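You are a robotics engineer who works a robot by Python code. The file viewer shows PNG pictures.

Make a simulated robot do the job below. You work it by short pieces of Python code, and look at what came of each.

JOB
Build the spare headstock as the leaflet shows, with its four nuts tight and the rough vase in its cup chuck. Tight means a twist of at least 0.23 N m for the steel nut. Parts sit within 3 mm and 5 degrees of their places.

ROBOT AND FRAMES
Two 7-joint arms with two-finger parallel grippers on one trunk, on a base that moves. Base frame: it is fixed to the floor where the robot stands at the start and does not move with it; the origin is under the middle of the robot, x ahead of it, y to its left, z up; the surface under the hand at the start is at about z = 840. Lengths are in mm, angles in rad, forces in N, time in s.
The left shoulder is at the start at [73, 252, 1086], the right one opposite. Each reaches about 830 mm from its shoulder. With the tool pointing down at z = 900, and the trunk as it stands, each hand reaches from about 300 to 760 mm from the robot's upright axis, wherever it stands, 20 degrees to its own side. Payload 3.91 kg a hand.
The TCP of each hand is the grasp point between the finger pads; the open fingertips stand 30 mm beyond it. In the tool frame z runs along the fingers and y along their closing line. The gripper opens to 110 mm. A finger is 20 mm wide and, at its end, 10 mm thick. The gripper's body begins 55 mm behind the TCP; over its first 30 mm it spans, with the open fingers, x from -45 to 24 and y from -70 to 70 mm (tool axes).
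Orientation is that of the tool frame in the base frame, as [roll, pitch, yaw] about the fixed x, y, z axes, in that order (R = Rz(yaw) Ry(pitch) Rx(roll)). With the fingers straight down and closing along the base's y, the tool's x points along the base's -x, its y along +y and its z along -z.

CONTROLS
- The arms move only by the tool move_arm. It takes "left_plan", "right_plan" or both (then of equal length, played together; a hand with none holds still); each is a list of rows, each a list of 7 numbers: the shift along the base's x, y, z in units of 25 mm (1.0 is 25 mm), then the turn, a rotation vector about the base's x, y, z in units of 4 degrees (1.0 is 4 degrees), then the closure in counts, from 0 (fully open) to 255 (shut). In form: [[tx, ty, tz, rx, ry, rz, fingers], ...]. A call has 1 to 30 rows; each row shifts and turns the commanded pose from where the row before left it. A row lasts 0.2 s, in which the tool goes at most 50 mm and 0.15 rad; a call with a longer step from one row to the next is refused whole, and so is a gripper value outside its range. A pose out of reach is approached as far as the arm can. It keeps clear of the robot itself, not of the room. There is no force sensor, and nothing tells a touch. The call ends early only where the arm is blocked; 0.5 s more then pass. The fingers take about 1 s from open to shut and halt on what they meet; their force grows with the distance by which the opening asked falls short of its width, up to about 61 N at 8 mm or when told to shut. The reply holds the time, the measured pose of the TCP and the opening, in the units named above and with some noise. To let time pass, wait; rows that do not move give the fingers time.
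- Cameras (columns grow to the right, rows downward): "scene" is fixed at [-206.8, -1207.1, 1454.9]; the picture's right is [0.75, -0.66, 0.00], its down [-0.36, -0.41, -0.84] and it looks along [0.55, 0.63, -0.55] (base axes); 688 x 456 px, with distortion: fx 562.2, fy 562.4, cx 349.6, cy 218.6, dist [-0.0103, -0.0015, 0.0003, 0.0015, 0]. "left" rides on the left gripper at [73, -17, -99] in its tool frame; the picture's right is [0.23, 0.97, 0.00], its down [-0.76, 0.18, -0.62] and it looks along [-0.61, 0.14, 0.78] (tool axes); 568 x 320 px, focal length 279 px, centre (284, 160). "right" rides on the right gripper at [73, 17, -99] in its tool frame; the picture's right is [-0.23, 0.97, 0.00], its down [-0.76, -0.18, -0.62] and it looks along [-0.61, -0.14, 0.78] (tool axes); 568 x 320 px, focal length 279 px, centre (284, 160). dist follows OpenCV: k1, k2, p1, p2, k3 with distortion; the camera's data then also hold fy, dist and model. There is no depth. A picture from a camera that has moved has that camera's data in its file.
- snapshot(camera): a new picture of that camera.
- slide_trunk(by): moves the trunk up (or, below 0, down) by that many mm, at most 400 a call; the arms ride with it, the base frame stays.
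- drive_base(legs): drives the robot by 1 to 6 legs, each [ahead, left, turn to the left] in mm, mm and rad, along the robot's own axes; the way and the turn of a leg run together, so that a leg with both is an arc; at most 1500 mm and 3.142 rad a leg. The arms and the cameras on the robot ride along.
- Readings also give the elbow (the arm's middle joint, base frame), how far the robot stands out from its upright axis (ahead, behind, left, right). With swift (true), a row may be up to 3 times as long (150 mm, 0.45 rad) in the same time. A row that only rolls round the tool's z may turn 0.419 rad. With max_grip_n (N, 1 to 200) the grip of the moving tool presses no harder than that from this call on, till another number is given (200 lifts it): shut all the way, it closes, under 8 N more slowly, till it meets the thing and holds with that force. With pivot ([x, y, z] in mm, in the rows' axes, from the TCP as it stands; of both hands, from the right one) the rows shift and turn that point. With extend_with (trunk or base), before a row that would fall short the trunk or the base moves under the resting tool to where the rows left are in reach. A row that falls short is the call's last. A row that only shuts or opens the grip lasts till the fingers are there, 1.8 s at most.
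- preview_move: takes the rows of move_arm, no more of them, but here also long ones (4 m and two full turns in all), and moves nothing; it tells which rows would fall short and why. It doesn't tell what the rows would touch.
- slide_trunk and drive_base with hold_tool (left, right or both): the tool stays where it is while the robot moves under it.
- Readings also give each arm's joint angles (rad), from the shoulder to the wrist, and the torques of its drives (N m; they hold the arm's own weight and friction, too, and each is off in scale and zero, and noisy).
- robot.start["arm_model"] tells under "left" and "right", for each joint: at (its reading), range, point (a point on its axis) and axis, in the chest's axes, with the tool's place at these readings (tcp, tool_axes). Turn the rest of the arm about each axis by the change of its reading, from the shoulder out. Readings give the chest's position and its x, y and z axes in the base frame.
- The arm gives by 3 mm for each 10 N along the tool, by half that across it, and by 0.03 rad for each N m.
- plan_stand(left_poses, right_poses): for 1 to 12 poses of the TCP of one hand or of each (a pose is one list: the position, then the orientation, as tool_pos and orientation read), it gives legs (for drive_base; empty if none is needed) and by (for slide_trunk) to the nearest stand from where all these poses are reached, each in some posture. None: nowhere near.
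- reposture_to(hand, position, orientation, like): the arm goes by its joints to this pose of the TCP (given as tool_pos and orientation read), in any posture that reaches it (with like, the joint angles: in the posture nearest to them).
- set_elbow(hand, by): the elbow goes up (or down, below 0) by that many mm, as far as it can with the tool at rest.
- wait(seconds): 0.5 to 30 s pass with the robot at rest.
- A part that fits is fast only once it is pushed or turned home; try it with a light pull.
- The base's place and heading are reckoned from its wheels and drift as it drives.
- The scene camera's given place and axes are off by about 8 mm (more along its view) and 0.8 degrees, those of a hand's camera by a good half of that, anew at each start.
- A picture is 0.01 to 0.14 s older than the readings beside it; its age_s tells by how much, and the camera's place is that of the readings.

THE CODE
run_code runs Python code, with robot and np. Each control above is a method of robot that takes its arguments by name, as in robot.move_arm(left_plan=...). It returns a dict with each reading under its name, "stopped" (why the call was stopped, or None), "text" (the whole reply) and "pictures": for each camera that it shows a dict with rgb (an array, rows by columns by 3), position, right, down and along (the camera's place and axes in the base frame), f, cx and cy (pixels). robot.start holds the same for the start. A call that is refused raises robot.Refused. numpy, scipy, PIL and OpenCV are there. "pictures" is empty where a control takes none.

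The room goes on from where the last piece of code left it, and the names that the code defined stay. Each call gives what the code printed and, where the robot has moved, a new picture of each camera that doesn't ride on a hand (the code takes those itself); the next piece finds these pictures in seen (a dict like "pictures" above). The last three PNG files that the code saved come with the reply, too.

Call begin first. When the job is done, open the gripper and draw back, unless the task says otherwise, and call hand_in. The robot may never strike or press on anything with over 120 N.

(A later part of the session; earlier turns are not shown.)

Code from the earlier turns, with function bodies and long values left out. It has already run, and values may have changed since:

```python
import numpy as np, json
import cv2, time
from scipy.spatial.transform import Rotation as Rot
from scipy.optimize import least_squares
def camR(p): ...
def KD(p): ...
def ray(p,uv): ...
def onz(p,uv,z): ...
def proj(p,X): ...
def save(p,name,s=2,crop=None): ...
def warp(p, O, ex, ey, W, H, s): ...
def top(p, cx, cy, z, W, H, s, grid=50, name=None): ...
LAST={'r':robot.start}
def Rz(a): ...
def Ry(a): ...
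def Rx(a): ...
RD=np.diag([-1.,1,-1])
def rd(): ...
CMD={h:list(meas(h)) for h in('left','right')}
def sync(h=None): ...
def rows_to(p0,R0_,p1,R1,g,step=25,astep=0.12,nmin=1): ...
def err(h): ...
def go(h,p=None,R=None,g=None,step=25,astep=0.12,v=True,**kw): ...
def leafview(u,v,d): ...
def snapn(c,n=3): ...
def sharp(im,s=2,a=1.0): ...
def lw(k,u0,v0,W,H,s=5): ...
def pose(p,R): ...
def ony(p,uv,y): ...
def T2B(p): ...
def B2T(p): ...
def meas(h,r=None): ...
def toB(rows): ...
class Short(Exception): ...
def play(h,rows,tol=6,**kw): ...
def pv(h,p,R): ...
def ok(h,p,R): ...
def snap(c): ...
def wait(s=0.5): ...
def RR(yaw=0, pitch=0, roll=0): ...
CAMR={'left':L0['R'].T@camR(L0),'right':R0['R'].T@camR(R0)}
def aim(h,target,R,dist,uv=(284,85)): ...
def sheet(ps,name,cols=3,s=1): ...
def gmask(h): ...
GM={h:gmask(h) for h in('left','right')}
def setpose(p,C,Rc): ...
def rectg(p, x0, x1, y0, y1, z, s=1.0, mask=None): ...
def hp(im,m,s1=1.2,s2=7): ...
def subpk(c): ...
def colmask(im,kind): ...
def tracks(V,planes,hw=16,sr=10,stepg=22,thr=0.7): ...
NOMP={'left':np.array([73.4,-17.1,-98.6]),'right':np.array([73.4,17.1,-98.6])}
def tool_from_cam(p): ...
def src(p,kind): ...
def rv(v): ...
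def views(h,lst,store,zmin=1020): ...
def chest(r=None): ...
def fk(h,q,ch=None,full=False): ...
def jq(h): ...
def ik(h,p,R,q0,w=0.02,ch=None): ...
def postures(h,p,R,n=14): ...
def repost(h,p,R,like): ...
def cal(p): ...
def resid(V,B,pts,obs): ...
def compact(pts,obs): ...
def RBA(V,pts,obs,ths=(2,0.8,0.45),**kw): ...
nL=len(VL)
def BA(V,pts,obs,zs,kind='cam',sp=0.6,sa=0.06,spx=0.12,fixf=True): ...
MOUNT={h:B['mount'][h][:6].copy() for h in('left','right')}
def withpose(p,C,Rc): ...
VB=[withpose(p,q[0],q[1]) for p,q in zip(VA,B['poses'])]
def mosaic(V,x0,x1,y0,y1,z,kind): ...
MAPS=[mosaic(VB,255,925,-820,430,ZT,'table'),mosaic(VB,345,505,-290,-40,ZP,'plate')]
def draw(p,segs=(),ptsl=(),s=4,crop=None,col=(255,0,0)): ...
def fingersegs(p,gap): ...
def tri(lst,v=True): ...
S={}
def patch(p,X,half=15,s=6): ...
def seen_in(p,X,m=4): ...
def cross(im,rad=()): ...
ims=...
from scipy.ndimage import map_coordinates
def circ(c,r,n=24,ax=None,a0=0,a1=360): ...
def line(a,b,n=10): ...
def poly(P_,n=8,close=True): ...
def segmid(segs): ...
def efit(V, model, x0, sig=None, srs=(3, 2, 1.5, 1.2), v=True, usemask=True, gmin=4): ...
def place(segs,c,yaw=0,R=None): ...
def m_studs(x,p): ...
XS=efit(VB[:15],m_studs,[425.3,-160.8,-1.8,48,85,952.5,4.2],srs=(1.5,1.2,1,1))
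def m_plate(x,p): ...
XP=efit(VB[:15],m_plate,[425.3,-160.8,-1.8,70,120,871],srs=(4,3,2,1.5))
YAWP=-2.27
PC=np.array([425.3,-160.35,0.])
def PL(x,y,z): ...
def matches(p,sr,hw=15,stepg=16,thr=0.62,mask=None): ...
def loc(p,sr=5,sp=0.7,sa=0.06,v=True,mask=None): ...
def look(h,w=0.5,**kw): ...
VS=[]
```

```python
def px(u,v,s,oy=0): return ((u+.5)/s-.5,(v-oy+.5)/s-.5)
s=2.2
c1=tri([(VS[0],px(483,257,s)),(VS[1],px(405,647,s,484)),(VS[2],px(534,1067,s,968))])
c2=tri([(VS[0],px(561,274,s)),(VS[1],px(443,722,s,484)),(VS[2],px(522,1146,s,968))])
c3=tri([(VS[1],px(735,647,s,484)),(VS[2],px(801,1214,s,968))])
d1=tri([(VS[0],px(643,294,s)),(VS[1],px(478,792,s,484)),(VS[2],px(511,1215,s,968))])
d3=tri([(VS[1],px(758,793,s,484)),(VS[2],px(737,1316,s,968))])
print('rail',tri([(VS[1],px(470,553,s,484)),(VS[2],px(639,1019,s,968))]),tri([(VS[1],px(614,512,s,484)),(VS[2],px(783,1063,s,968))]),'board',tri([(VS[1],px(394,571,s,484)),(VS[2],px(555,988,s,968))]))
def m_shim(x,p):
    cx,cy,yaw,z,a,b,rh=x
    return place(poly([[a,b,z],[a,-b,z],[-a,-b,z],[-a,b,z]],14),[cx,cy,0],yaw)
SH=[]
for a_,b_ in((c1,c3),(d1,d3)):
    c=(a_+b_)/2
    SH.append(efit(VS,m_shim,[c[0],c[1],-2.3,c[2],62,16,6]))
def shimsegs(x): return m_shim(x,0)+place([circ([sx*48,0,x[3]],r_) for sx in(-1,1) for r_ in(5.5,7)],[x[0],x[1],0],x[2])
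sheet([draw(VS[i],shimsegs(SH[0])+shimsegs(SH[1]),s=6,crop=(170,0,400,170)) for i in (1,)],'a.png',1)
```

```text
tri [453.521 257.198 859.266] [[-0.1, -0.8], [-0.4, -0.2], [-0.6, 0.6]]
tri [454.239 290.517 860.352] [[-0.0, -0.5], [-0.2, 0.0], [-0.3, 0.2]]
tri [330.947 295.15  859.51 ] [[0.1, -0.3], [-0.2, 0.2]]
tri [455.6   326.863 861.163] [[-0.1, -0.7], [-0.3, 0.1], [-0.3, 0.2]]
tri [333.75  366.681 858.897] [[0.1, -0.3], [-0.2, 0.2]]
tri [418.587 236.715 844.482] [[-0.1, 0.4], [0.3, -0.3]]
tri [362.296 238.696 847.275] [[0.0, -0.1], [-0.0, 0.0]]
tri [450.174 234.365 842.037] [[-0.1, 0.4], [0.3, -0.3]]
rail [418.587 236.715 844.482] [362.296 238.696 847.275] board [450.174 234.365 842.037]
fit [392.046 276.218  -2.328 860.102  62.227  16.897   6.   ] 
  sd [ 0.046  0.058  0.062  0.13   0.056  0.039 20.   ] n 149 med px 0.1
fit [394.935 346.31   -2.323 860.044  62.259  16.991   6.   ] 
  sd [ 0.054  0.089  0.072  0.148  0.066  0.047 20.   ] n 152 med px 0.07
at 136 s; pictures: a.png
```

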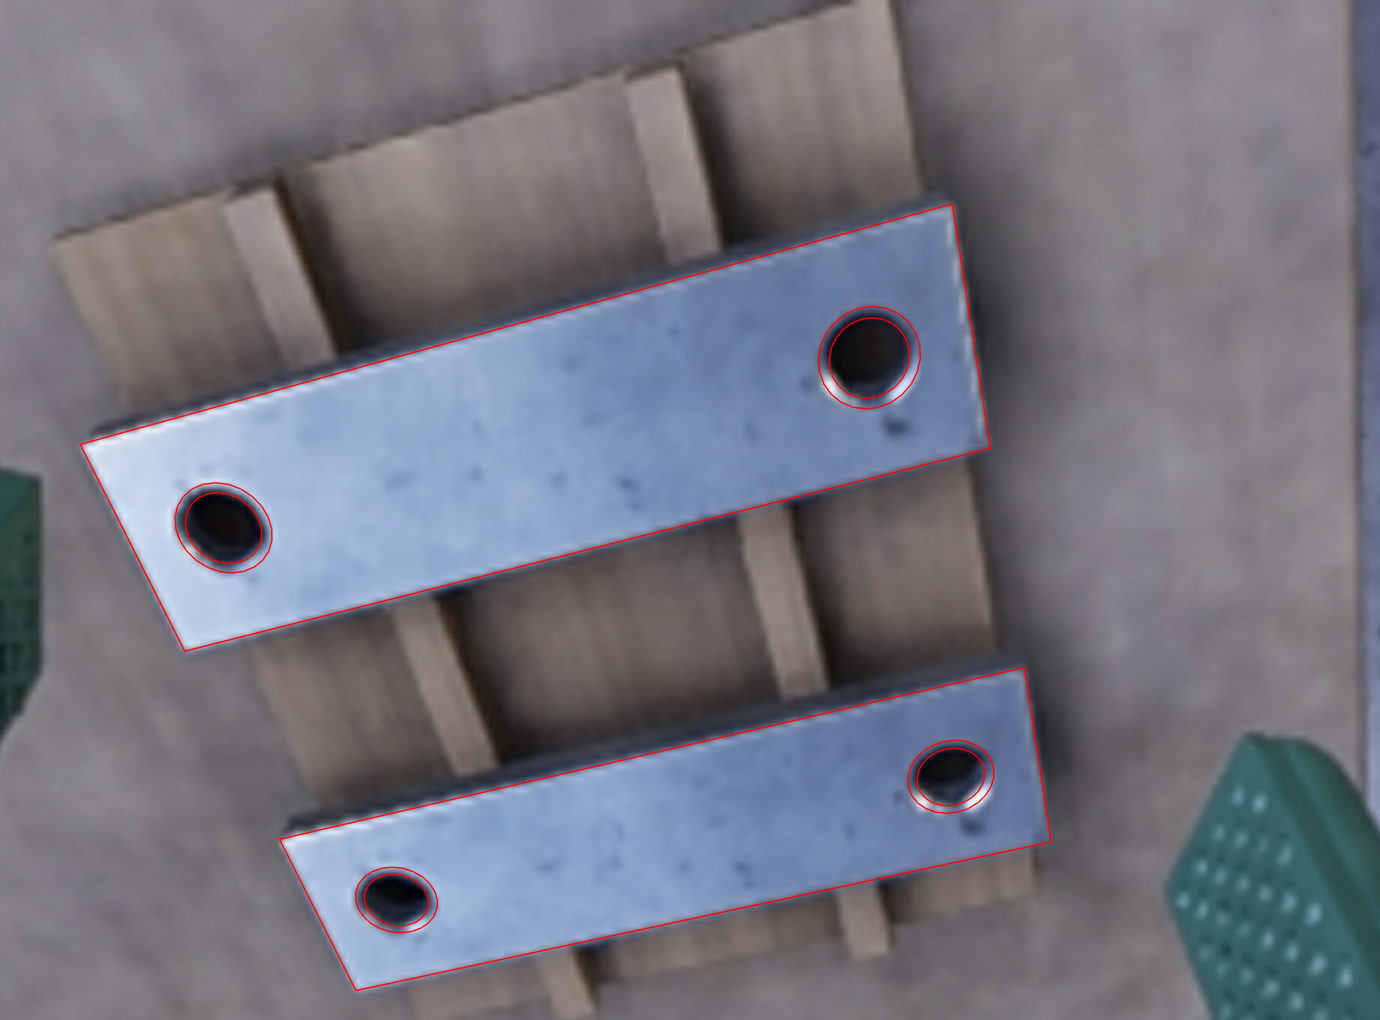

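```python
def G(gap): return int(round(np.clip(255*(1-gap/110.),0,255)))
def grip(h,gap,n=1,**kw):
    r=play(h,[[0,0,0,0,0,0,G(gap)]]*n,**kw); print(h,'gap',r[h+'_finger_gap']); return r[h+'_finger_gap']
def vsync(q):
    h=q['cam']; CMD[h]=[q['t'].copy(),q['Rt'].copy()]
def angerr(Ra,Rb): return np.degrees(Rot.from_matrix(Ra@Rb.T).as_rotvec())
def fine(h,p,R,tol=0.3,atol=0.15,n=4,v=True,step=25,**kw):
    p=np.array(p,float)
    for i in range(n):
        go(h,p,R,v=False,step=step); q=look(h,v=False,**kw)
        e=q['t']-p; a=angerr(q['Rt'],R)
        if v: print(' fine',h,'n',q['n'],'sd',q['sd'][:3].round(2),'err',e.round(2),a.round(2),'read',(q['tcp']-p).round(1))
        vsync(q)
        if abs(e).max()<tol and abs(a).max()<atol: break
    return q
def fmask(h,gap,extra=None):
    # mask of what is not the gripper at this opening
    m=np.full((320,568),255,np.uint8); mm=MOUNT[h]
    p={'position':NOMP[h]+mm[:3],'f':279.3,'cx':284.,'cy':160.}; p['right'],p['down'],p['along']=(CAMR[h]@rv(np.radians(mm[3:]))).T
    hull=[]
    for sg in(-1,1):
        hull.append([[x,sg*(gap/2+y),z] for x in(-11.5,11.5) for y,z in((-1,31),(11,31),(-1,5),(13,5))])
        hull.append([[x,sg*(gap/2+y),z] for x in(-12,12) for y,z in((-1,8),(19,8),(-1,-60),(26,-60))])
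    for e_ in (extra or []): hull.append(e_)
    for P_ in hull: cv2.fillConvexPoly(m,cv2.convexHull(np.round(proj(p,np.array(P_,float))).astype(np.int32)),0)
    body={'left':np.array([(0,520),(65,450),(125,388),(230,395),(350,435),(1180,562),(1275,730),(1310,800),(0,800)])/2.5,'right':np.array([(40,640),(125,500),(200,487),(320,490),(905,400),(1020,365),(1100,355),(1136,375),(1136,640)])/2.}[h]
    cv2.fillPoly(m,[np.round(body).astype(np.int32)],0)
    return cv2.erode(m,np.ones((3,3),np.uint8))
HELD={'left':None,'right':None}
def look(h,w=0.5,**kw):
    if w: wait(w)
    p=snap(h); m=fmask(h,p['gap'],HELD[h]); q=loc(p,mask=m,**kw); q['mask']=fmask(h,p['gap']); return q
x=SH[0]
go('left',[x[0],x[1],930],RR(x[2]),g=G(50))
q=fine('left',[x[0],x[1],915],RR(x[2]),n=5)
print(q['gap'])
im=draw(q,shimsegs(SH[0])+shimsegs(SH[1])+fingersegs(q,q['gap']),s=2.5); save(im,'a.png',1)
```

```text
left at [393.222 275.118 929.4  ] err [ 1.2 -1.1 -0.6] [-0.   0.1 -0.5] gap 49.7
 fine left n 11 sd [0.11 0.31 0.1 ] err [ 2.94 -1.14  1.37] [ 0.19  0.29 -0.34] read [ 2.5 -2.   0.8]
 fine left n 7 sd [0.14 0.27 0.2 ] err [-0.38  0.01 -1.73] [-0.13 -0.39  0.19] read [ 0.4 -1.1 -1.1]
 fine left n 6 sd [0.15 0.23 0.17] err [-0.14 -0.67  0.73] [ 0.22  0.22 -0.09] read [ 0.5  0.4 -0.7]
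 fine left n 7 sd [0.15 0.31 0.21] err [0.57 0.21 0.35] [-0.02  0.23 -0.44] read [ 0.5  0.4 -0.8]
 fine left n 6 sd [0.13 0.26 0.17] err [-0.46  0.33 -0.75] [-0.21 -0.36  0.18] read [ 0.   0.2 -0.7]
49.7
at 144 s; pictures: scene, a.png
```

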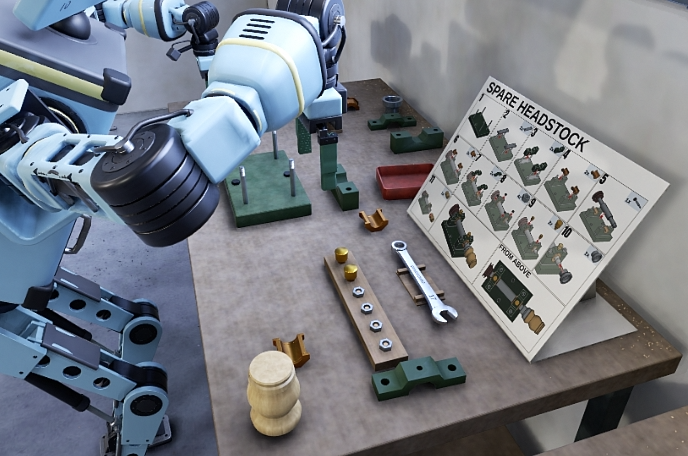

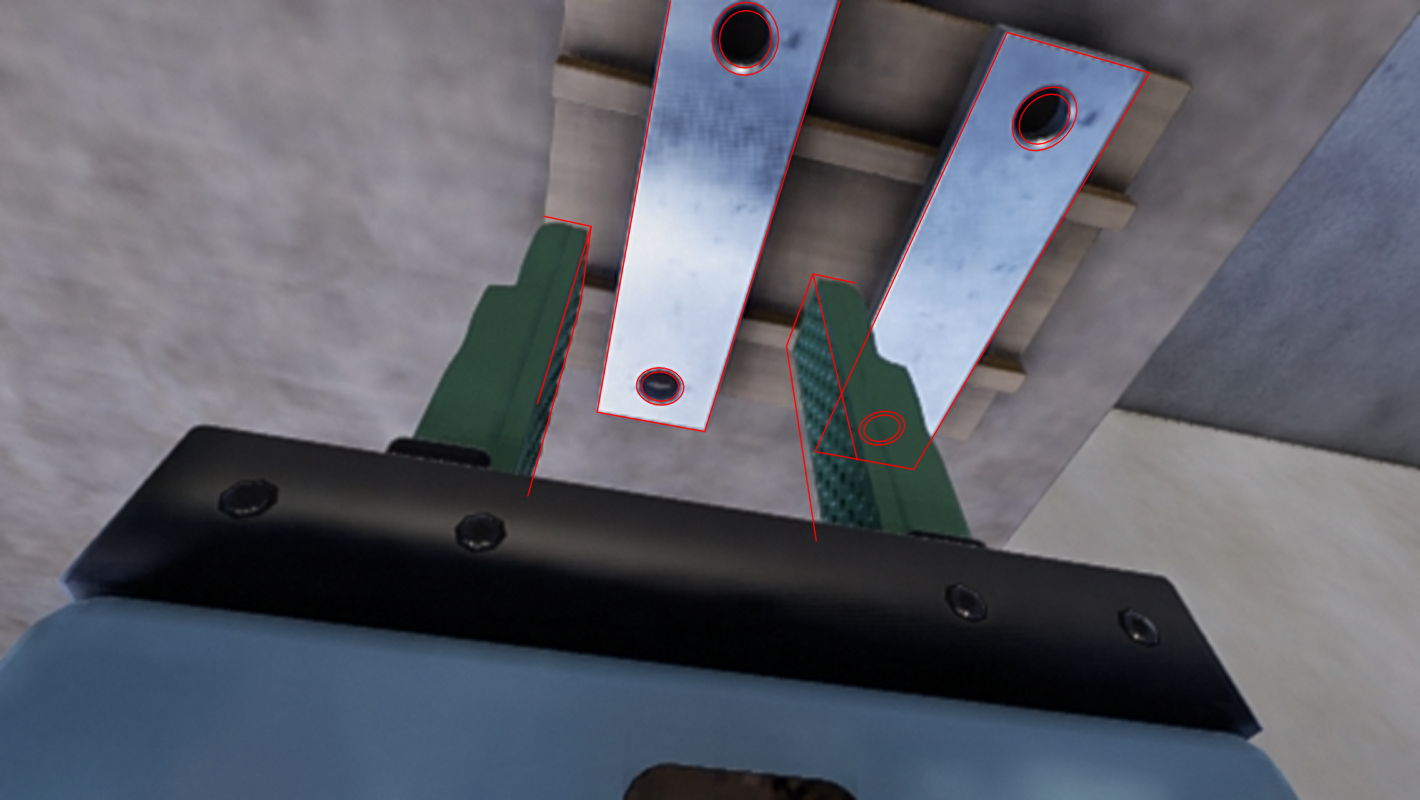

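```python
p0,R0_=CMD['left'][0].copy(),CMD['left'][1].copy()
for d in [(0.2,0,0),(0.4,0,0),(0.6,0,0),(0.8,0,0),(0.6,0,0),(0.4,0,0),(0.4,0,-0.5),(0.4,0,-1),(0.4,0,-2),(0.4,0,-4),(0.4,0,-8),(0.4,0,-4),(0.4,0,0)]:
    go('left',p0+d,R0_,v=False); q=look('left',v=False)
    print(d,'true',(q['t']-p0-d).round(2),angerr(q['Rt'],R0_).round(2),'read',(q['tcp']-p0-d).round(1),'cam',(cal(q)['t']-p0-d).round(1),q['n'],q['q'])
```

```text
(0.2, 0, 0) true [ 0.27 -0.43  0.42] [ 0.24  0.01 -0.02] read [ 0.4 -0.1  0.1] cam [ 0.9 -0.1 -0.4] 9 [ 2.353  1.482 -1.785  2.159 -1.536  1.581 -2.498]
(0.4, 0, 0) true [-0.33 -0.13 -0.  ] [0.02 0.   0.06] read [ 0.2 -0.1  0.1] cam [ 0.7 -0.1 -0.5] 6 [ 2.353  1.482 -1.785  2.159 -1.536  1.581 -2.498]
(0.6, 0, 0) true [-0.24 -0.37  0.48] [ 0.24 -0.   -0.09] read [-0.  -0.1  0.1] cam [ 0.5 -0.1 -0.5] 5 [ 2.353  1.482 -1.785  2.159 -1.536  1.581 -2.498]
(0.8, 0, 0) true [-0.44 -0.48  1.54] [ 0.26 -0.01 -0.05] read [-0.2 -0.3  0.7] cam [-0.3 -0.4  1.4] 9 [ 2.354  1.482 -1.784  2.159 -1.534  1.585 -2.498]
(0.6, 0, 0) true [-0.16 -0.35  1.46] [ 0.23 -0.01 -0.06] read [-0.  -0.3  0.6] cam [-0.1 -0.5  1.3] 9 [ 2.354  1.482 -1.784  2.159 -1.534  1.585 -2.498]
(0.4, 0, 0) true [-1.18  0.08  0.14] [0.08 0.07 0.04] read [-1.2 -0.4  0.2] cam [-0.8  0.   0.3] 8 [ 2.353  1.485 -1.785  2.162 -1.536  1.583 -2.499]
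(0.4, 0, -0.5) true [-1.24  0.23  0.63] [0.03 0.06 0.05] read [-1.2 -0.4  0.7] cam [-0.8  0.1  0.8] 7 [ 2.353  1.485 -1.785  2.162 -1.536  1.583 -2.499]
(0.4, 0, -1) true [ 0.08 -0.29  0.14] [ 0.14  0.03 -0.06] read [-0.6  0.6 -1.8] cam [ 0.4 -0.1 -0.1] 7 [ 2.349  1.482 -1.785  2.159 -1.538  1.58  -2.498]
(0.4, 0, -2) true [-0.38 -0.99 -0.05] [-0.01  0.04 -0.07] read [-0.7 -1.3  0.2] cam [-0.7 -0.4  0.8] 6 [ 2.347  1.482 -1.787  2.162 -1.539  1.576 -2.494]
(0.4, 0, -4) true [-0.25 -1.52  0.56] [ 0.2   0.01 -0.05] read [-1.  -0.7  0.5] cam [ 1.2 -1.6 -0.6] 6 [ 2.344  1.482 -1.789  2.162 -1.543  1.573 -2.494]
(0.4, 0, -8) true [-0.21 -0.88  0.85] [ 0.    0.03 -0.11] read [ 0.2 -0.4  0.8] cam [ 1.3 -0.9  1.6] 4 [ 2.335  1.482 -1.792  2.162 -1.552  1.562 -2.494]
(0.4, 0, -4) true [ 0.07 -0.65  0.88] [ 0.22  0.04 -0.03] read [-0.7  0.3  0.7] cam [ 0.1 -0.7  0.7] 6 [ 2.34   1.484 -1.784  2.159 -1.543  1.574 -2.498]
(0.4, 0, 0) true [ 0.02 -0.17  1.33] [ 0.17  0.08 -0.07] read [-0.1 -0.8  1.3] cam [-0.2 -0.2  1.4] 9 [ 2.346  1.484 -1.775  2.159 -1.536  1.585 -2.498]
at 156 s; pictures: scene
```

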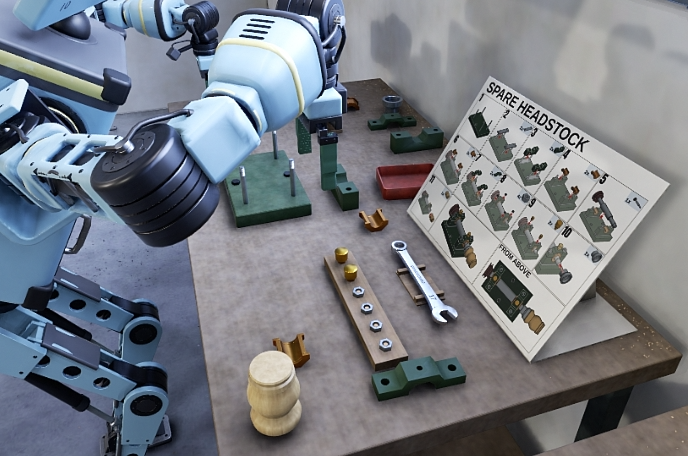

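```python
x=SH[0]
go('left',[x[0],x[1],895],RR(x[2]),step=10)
q=fine('left',[x[0],x[1],882],RR(x[2]),tol=0.6,atol=0.3,n=2,step=6)
grip('left',0,max_grip_n=35)
q1=look('left')
go('left',CMD['left'][0]+[0,0,25],step=6)
q2=look('left')
sheet([draw(q,shimsegs(SH[0]),s=3,crop=(120,0,450,220)) for q in(q1,q2)],'a.png',1)
print(LAST['r']['left_joint torques'])
```

```text
left at [391.588 276.843 895.   ] err [-0.5  0.6  0. ] [0.1 0.1 0.2] gap 49.7
 fine left n 3 sd [0.11 0.17 0.15] err [ 0.04 -0.11  1.91] [0.21 0.12 0.11] read [0.2 0.  0.1]
 fine left n 3 sd [0.11 0.16 0.15] err [ 0.34 -0.33 -1.07] [0.22 0.14 0.25] read [-0.5  0.3 -1.1]
left gap 33.9
loc left n 0 med 0.00 d [0. 0. 0. 0. 0. 0.] sd [0.7 0.7 0.7] tcp [392.23 275.47 881.34] vs cmd [-0.15 -0.42  0.41] [-0.02  0.03 -0.18]
left at [390.214 275.131 906.1  ] err [-2.2 -0.8  0.2] [-0.2 -0.  -0.2] gap 33.9
loc left n 8 med 0.31 d [ 0.3  -0.57  1.07 -0.04 -0.    0.01] sd [0.12 0.21 0.15] tcp [391.17 275.79 905.38] vs cmd [-1.22 -0.1  -0.55] [-0.12  0.03 -0.16]
[9.32, -1.86, 8.36, -0.48, 0.16, -0.26, -0.04]
at 163 s; pictures: scene, a.png
```

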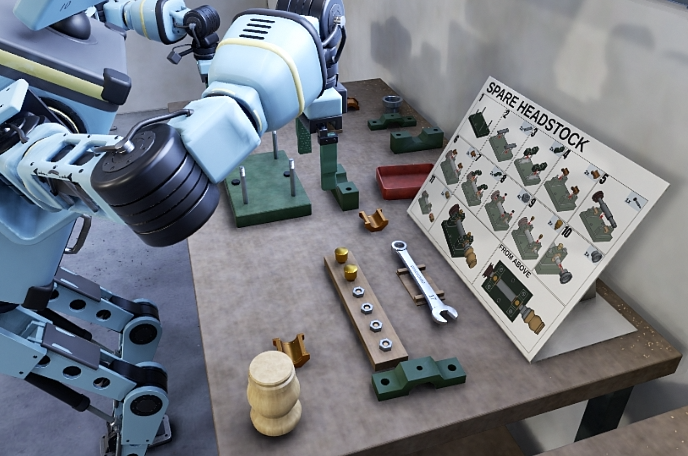

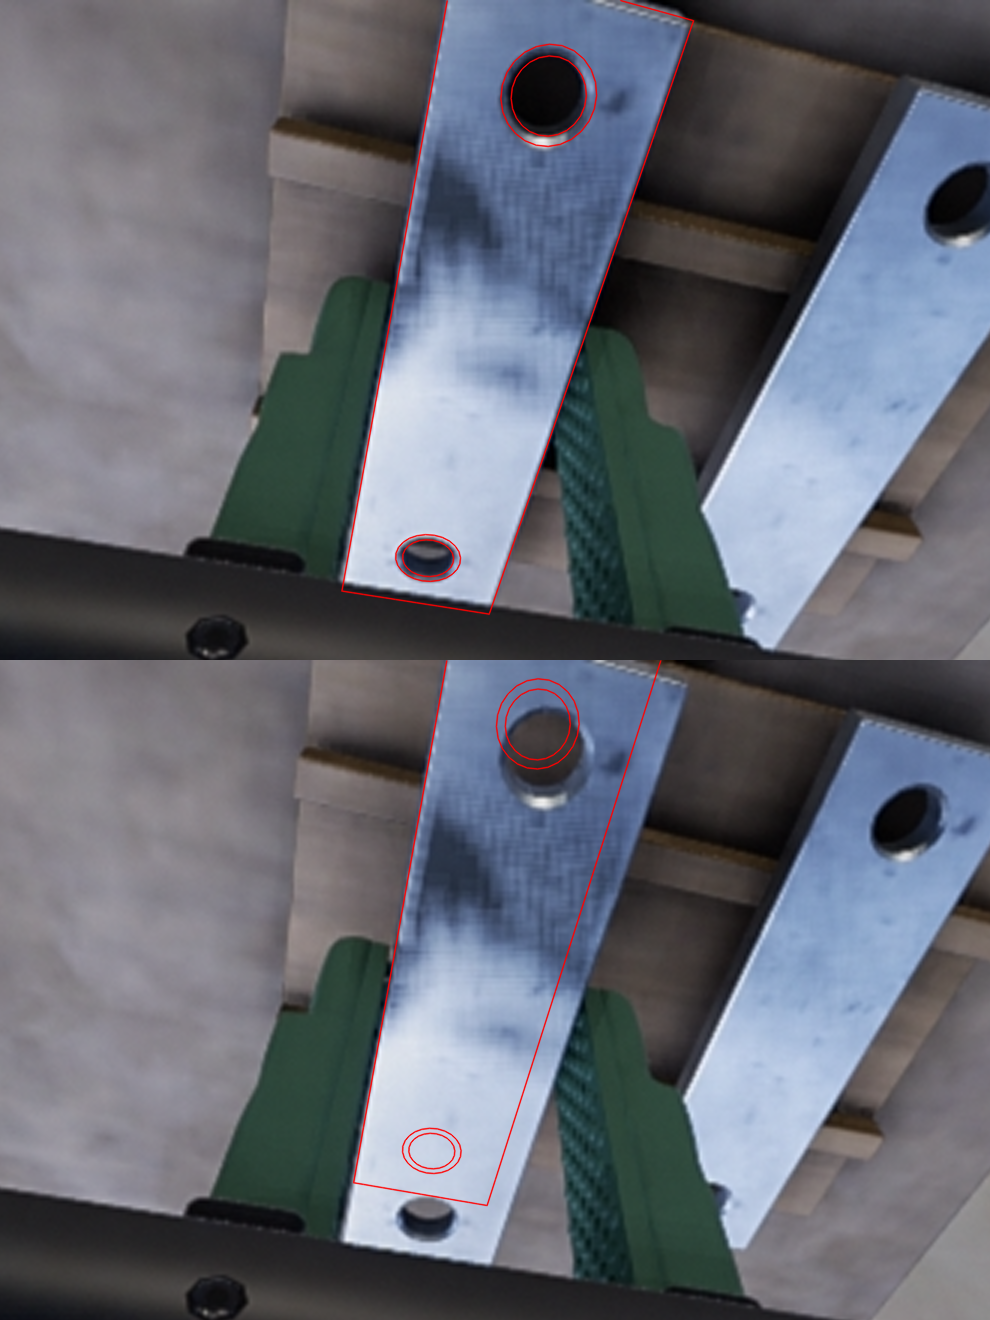

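```python
def inH(q):
    H=q['Rt']@RD; r=setpose(q,H.T@(q['position']-q['t']),H.T@camR(q)); return r
def pose6(x): return np.array(x[:3],float),rv(np.radians(x[3:6]))
def fit6(V,segs,x0,sig=(2,1,2,1,2,1),**kw):
    return efit(V,lambda x,p:place(segs,x[:3],R=pose6(x)[1]),x0,sig,**kw)
SHIM=poly([[62.2,16.95,0],[62.2,-16.95,0],[-62.2,-16.95,0],[-62.2,16.95,0]],20)+[circ([sx*48,0,0],7) for sx in(-1,1)]
def nomask(q): r=dict(q); r['mask']=fmask(q['cam'],400); return r
xh=fit6([nomask(inH(q2))],SHIM,[0,0,-21.2,0,0,0])
save(draw(inH(q2),place(SHIM,xh[:3],R=pose6(xh)[1]),s=4,crop=(120,0,450,220)),'a.png',1)
def target(xh,c,R):
    # tool pose that brings the held part to pose (c,R)
    t,Ro=pose6(xh); H=R@Ro.T; return np.array(c)-H@t,H@RD
def held(q,xh):
    t,Ro=pose6(xh); H=q['Rt']@RD; return q['t']+H@t,H@Ro
def box(x,y,z): return [[a,b,c] for a in x for b in y for c in z]
HELD['left']=box((-63,63),(-18,18),(20,27))
go('left',[392,276,1010],step=25)
p_,R_=target(xh,PL(0,-85,975),Rz(np.radians(YAWP)))
print(pv('left',p_+[0,0,15],R_))
go('left',p_+[0,0,15],R_,step=30)
q=fine('left',p_,R_,tol=0.6,atol=0.3,n=3)
print(pv('left',p_-[0,0,95],R_))
c,Ro=held(q,xh)
save(draw(q,place(SHIM,c,R=Ro)+m_studs(XS,0),s=2.5),'b.png',1)
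```

```text
fit [  0.544   0.541 -21.892  -2.351  -1.054  -0.232] 
  sd [0.098 0.045 0.262 0.886 0.242 0.061] n 74 med px 0.15
left at [ 390.469  276.41  1011.1  ] err [-1.5  0.4  1.1] [-0.2  0.  -0.2] gap 33.9
every row is in reach
left at [ 422.758 -245.966 1011.2  ] err [ 1.   0.8 -0.7] [-0.3 -0.2 -0.2] gap 33.9
Traceback (most recent call last):
  File "code30", line 22, in <module>
    q=fine('left',p_,R_,tol=0.6,atol=0.3,n=3)
  File "code27", line 11, in fine
    go(h,p,R,v=False,step=step); q=look(h,v=False,**kw)
                                   ~~~~^^^^^^^^^^^^^^^^
  File "code27", line 33, in look
    p=snap(h); m=fmask(h,p['gap'],HELD[h]); q=loc(p,mask=m,**kw); q['mask']=fmask(h,p['gap']); return q
                 ~~~~~^^^^^^^^^^^^^^^^^^^^
  File "code27", line 26, in fmask
    for P_ in hull: cv2.fillConvexPoly(m,cv2.convexHull(np.round(proj(p,np.array(P_,float))).astype(np.int32)),0)
                                         ~~~~~~~~~~~~~~^^^^^^^^^^^^^^^^^^^^^^^^^^^^^^^^^^^^^^^^^^^^^^^^^^^^^^^
cv2.error: OpenCV(4.12.0) /io/opencv/modules/imgproc/src/convhull.cpp:143: error: (-215:Assertion failed) total >= 0 && (depth == CV_32F || depth == CV_32S) in function 'convexHull'
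at 170 s; pictures: scene, a.png
```

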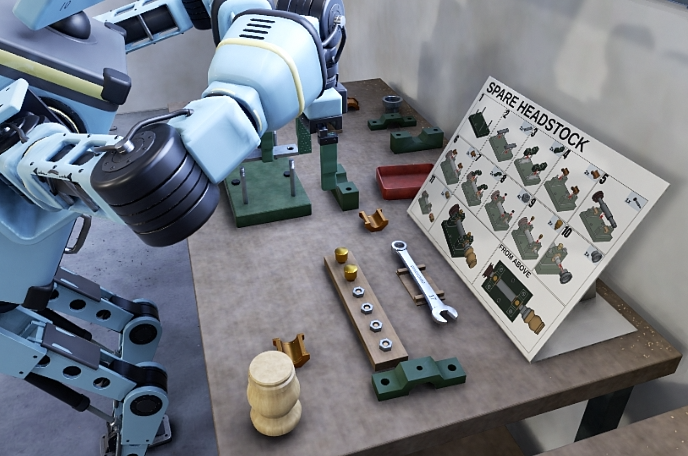

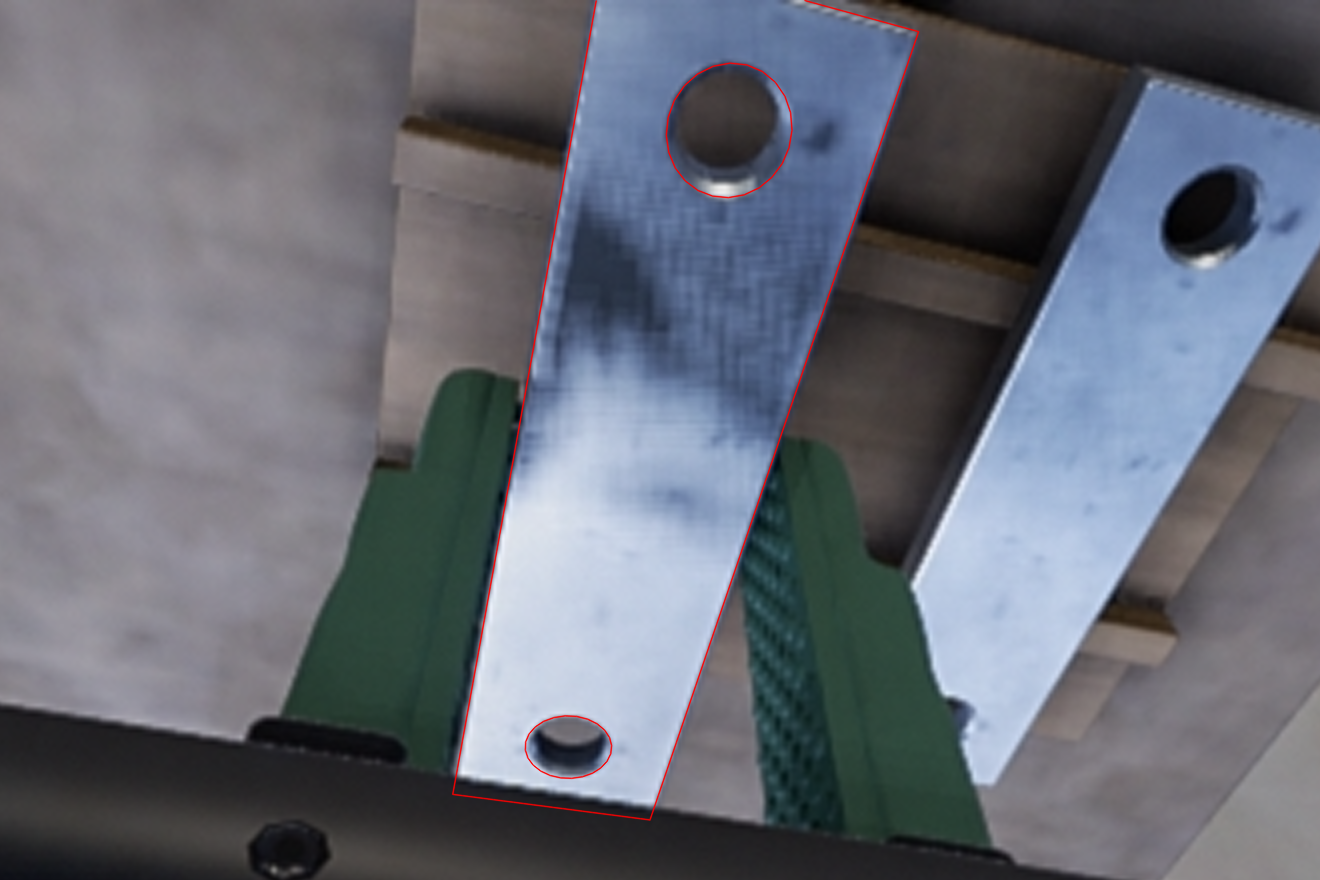

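```python
HELD['left']=[box((-63,63),(-18,18),(20,27))]
q=look('left'); vsync(q)
xh=fit6([nomask(inH(q2)),nomask(inH(q))],SHIM,[0,0.4,-21.3,0,0,0],sig=(2,1,0.3,0.1,0.2,0.5))
p_,R_=target(xh,PL(0,-85,962),Rz(np.radians(YAWP)))
q=fine('left',p_,R_,tol=0.6,atol=0.3,n=3,step=8)
print(pv('left',p_-[0,0,85],R_))
c,Ro=held(q,xh); print(c,PL(0,-85,0))
save(draw(q,place(SHIM,c,R=Ro)+m_studs(XS,0),s=4,crop=(120,0,450,220)),'b.png',1)
```

```text
loc left n 169 med 0.15 d [-0.64  0.09 -0.3  -0.05  0.01 -0.  ] sd [0.09 0.07 0.07] tcp [ 421.68 -246.38  996.72] vs cmd [-0.06  0.34 -0.13] [-0.3  -0.11 -0.33]
fit [  0.726   0.587 -22.441  -0.031  -1.589  -0.215] 
  sd [0.062 0.032 0.161 0.115 0.158 0.044] n 155 med px 0.18
 fine left n 135 sd [0.09 0.08 0.07] err [-0.87 -0.49 -0.36] [ 0.07 -0.01  0.15] read [-0.6 -0.  -0.7]
 fine left n 132 sd [0.09 0.08 0.07] err [-0.4   0.47 -0.04] [0.06 0.01 0.15] read [-0.7 -1.1 -0.6]
every row is in reach
[ 421.526 -244.786  961.964] [ 421.933 -245.283    0.   ]
at 172 s; pictures: scene, b.png
```

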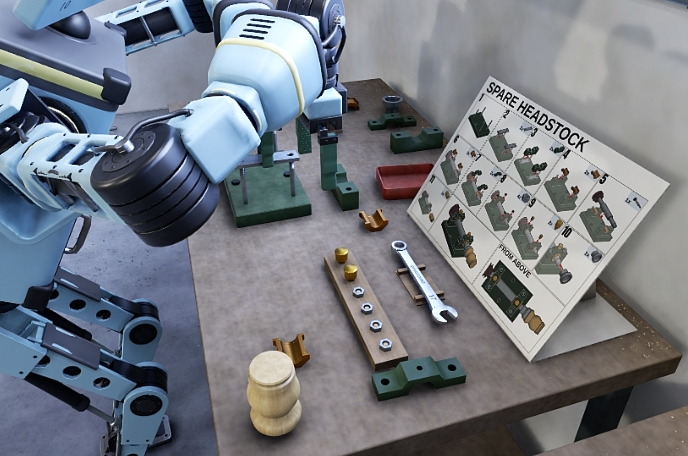

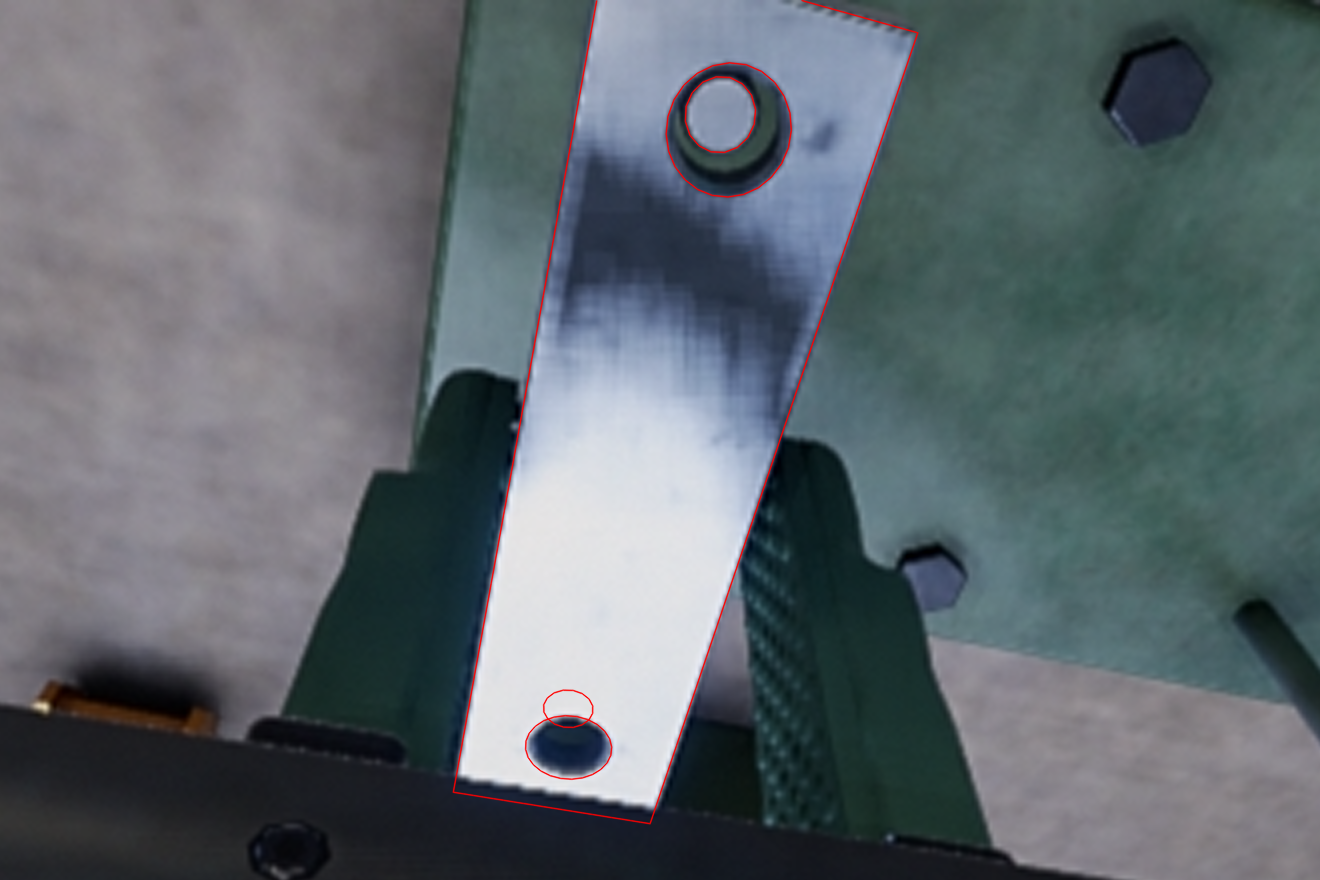

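```python
xh[4]=-0.7; xh[2]=-21.9
Rp=Rz(np.radians(YAWP))
def tq(h): return np.array(LAST['r'][h+'_joint torques'])
def down_to(h,xh,c,R,step=3,segs=None):
    p_,R_=target(xh,c,R); go(h,p_,R_,step=step,v=False); q=look(h,v=False)
    print('n',q['n'],'err',(q['t']-p_).round(2),angerr(q['Rt'],R_).round(2),'read',(q['tcp']-p_).round(1),'tq',tq(h),'gap',q['gap']); return q
qs=[down_to('left',xh,PL(0,-85,z),Rp) for z in(954,948)]
sheet([draw(q,m_studs(XS,0),s=3,crop=(120,0,450,220)) for q in qs],'a.png',2)
```

```text
n 109 err [ 0.23 -0.36  0.44] [-0.22 -0.04 -0.31] read [-0.5 -1.6  0.7] tq [17.25  3.8   8.74 -2.46  0.22 -0.28 -0.01] gap 33.9
n 107 err [ 0.72 -0.36  0.52] [-0.22 -0.01 -0.33] read [-0.1 -0.6  1.3] tq [17.66  3.5   8.88 -2.51  0.21 -0.28  0.01] gap 33.9
at 175 s; pictures: scene, a.png
```

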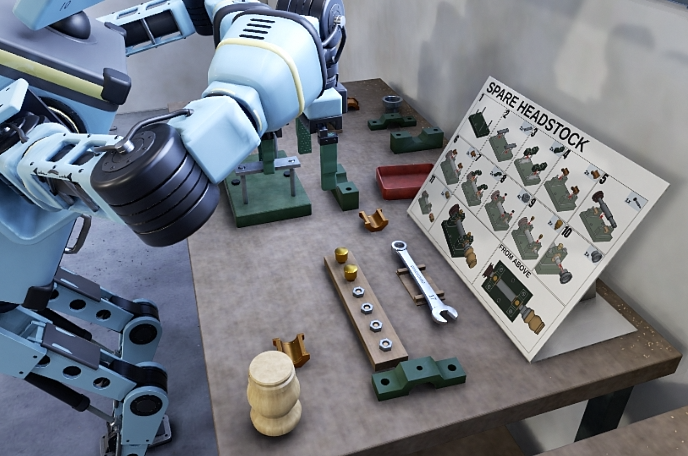

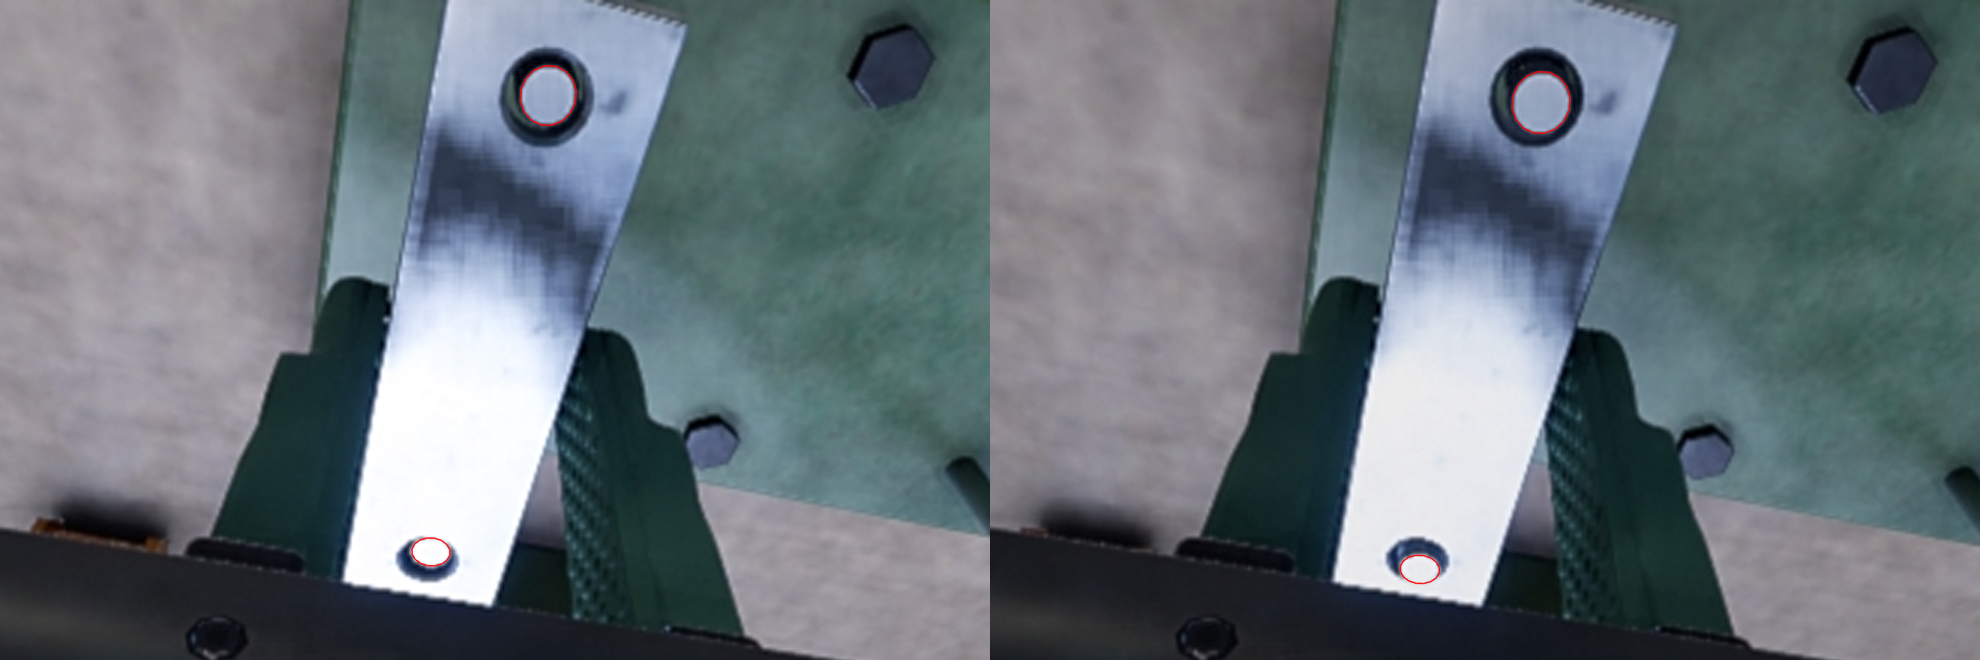

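```python
qs=[down_to('left',xh,PL(0,-85,z),Rp,step=6) for z in(920,890)]
vsync(qs[-1])
qs.append(down_to('left',xh,PL(0,-85,879.6),Rp,step=3))
grip('left',48); HELD['left']=None
go('left',CMD['left'][0]+[0,0,100],step=15)
q=look('left'); vsync(q)
x=efit([q],m_shim,[*PL(0,-85,0)[:2],YAWP,876,62.2,16.95,6],sig=[3,3,2,3,.01,.01,.01])
sheet([draw(qs[-1],s=3,crop=(120,0,450,220)),draw(q,shimsegs(x),s=3,crop=(120,0,450,220))],'a.png',2)
```

```text
n 70 err [ 0.44 -0.09  0.94] [-0.24 -0.06 -0.34] read [-0.1 -1.5  1.5] tq [17.17  3.75  8.92 -2.09  0.19 -0.23  0.01] gap 33.9
n 39 err [ 0.9  -0.31  0.99] [-0.21 -0.04 -0.32] read [ 0.3 -0.3 -0. ] tq [17.72  3.49  9.07 -2.2   0.2  -0.24 -0.06] gap 33.9
n 28 err [ 0.46 -1.15 -0.1 ] [-0.03 -0.13 -0.21] read [-0.2  0.4 -0.2] tq [17.77  2.38  9.02 -1.93  0.17 -0.27 -0.04] gap 33.9
left gap 47.9
left at [ 421.287 -246.322 1001.3  ] err [-0.2 -0.5 -0.2] [-0.2 -0.1  0.2] gap 47.9
loc left n 152 med 0.15 d [ 0.79 -0.52  0.29 -0.02  0.02  0.04] sd [0.1  0.07 0.07] tcp [ 421.68 -245.56 1001.13] vs cmd [ 0.23  0.3  -0.37] [-0.23 -0.04  0.16]
fit [ 422.919 -246.044   -2.172  875.973   62.2     16.95     6.   ] 
  sd [0.56  0.083 0.134 0.9   0.01  0.01  0.01 ] n 33 med px 0.11
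at 183 s; pictures: scene, a.png
```

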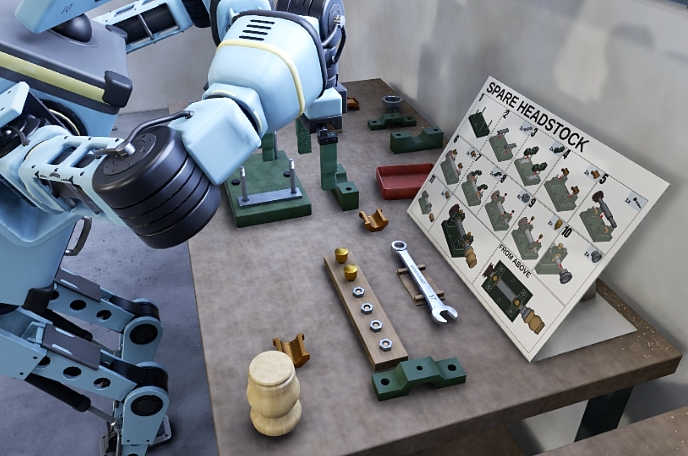

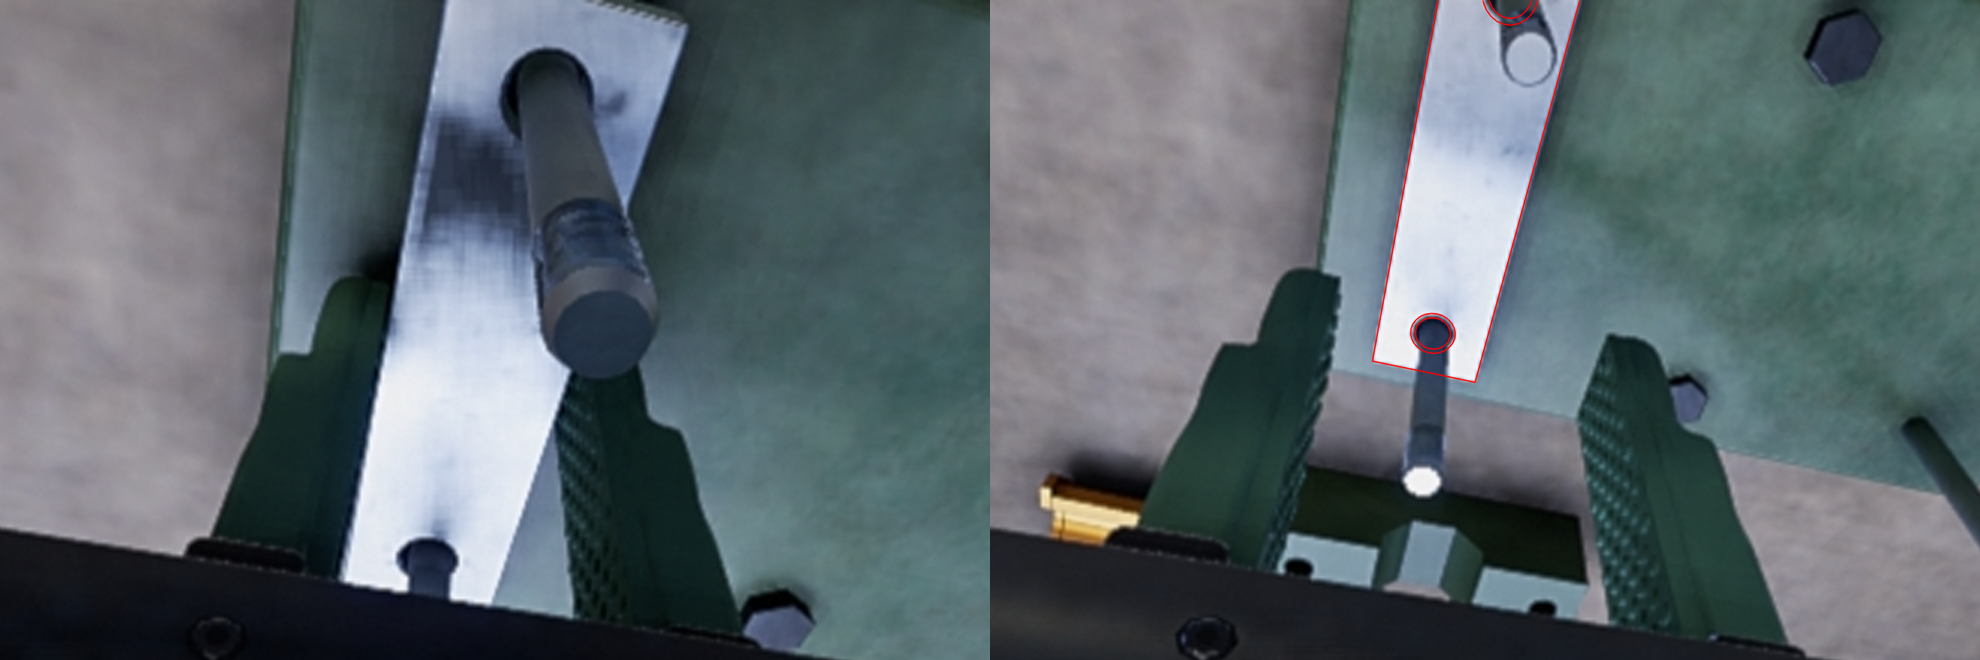

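```python
x=SH[1]
go('left',[x[0],x[1],1010],RR(x[2]),g=G(50),step=40)
go('left',[x[0],x[1],930],step=25)
q=fine('left',[x[0],x[1],905],RR(x[2]),tol=0.7,atol=0.3,n=2,step=12)
go('left',[x[0],x[1],882],RR(x[2]),step=6)
qa=look('left')
grip('left',0,max_grip_n=35)
HELD['left']=[box((-63,63),(-18,18),(20,27))]
go('left',CMD['left'][0]+[0,0,25],step=6)
q2=look('left')
xh=fit6([nomask(inH(q2))],SHIM,[0,0.4,-21.9,0,-.5,0],sig=(2,1,0.3,0.1,0.1,0.5))
go('left',[392,340,1010],step=25)
p_,R_=target(xh,PL(0,85,980),Rp)
go('left',p_+[0,0,8],R_,step=30)
q=fine('left',p_,R_,n=1)
p_,R_=target(xh,PL(0,85,962),Rp)
q=fine('left',p_,R_,tol=0.6,atol=0.3,n=3,step=8)
c,Ro=held(q,xh); print(c,PL(0,85,0))
save(draw(q,place(SHIM,c,R=Ro)+m_studs(XS,0),s=3,crop=(120,0,450,220)),'b.png',1)
```

```text
left at [ 395.004  345.742 1010.   ] err [ 0.1 -0.6 -0. ] [0.3 0.2 0.1] gap 50.1
left at [394.372 345.711 929.9  ] err [-0.6 -0.6 -0.1] [0.4 0.1 0.2] gap 50.1
 fine left n 0 sd [0.7 0.7 0.7] err [ 0.28 -0.48  0.52] [0.39 0.22 0.04] read [ 0.4 -1.4  1. ]
 fine left n 0 sd [0.7 0.7 0.7] err [-0.79 -1.08  1.5 ] [ 0.23 -0.27 -0.35] read [-1.9 -0.5 -0.4]
left at [394.682 345.188 880.2  ] err [-0.3 -1.1 -1.8] [-0.3 -0.1  0.2] gap 50.1
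loc left n 0 med 0.00 d [0. 0. 0. 0. 0. 0.] sd [0.7 0.7 0.7] tcp [394.23 346.88 880.92] vs cmd [-0.7   0.57 -1.08] [-0.27 -0.07  0.11]
left gap 33.9
left at [395.009 346.28  905.4  ] err [ 0.1 -0.  -1.6] [-0.3 -0.   0.2] gap 33.9
loc left n 0 med 0.00 d [0. 0. 0. 0. 0. 0.] sd [0.7 0.7 0.7] tcp [394.99 347.13 904.44] vs cmd [ 0.06  0.82 -2.56] [-0.34 -0.02  0.21]
fit [  0.291   0.533 -21.692  -0.021  -1.108  -0.198] 
  sd [0.075 0.044 0.201 0.106 0.215 0.062] n 71 med px 0.17
left at [ 391.38   340.153 1008.8  ] err [-0.6  0.2 -1.2] [-0.3 -0.   0.2] gap 33.9
left at [ 427.262  -77.003 1007.   ] err [-1.5 -1.  -2.7] [-0.3 -0.   0.2] gap 33.9
 fine left n 179 sd [0.15 0.1  0.2 ] err [ 0.31 -0.7  -2.19] [-0.24  0.06 -0.03] read [ 0.6 -2.  -3. ]
 fine left n 155 sd [0.14 0.1  0.21] err [0.47 0.48 0.68] [-0.23  0.05 -0.02] read [-0.2 -0.1  0.8]
 fine left n 168 sd [0.14 0.11 0.22] err [-0.62  0.49  0.12] [ 0.22 -0.14 -0.04] read [-0.5  0.4 -0.5]
 fine left n 161 sd [0.15 0.1  0.21] err [ 0.29 -0.58 -0.25] [-0.03 -0.01  0.28] read [-0.2 -2.  -0.3]
[428.958 -76.013 961.748] [428.667 -75.417   0.   ]
at 205 s; pictures: scene, b.png
```

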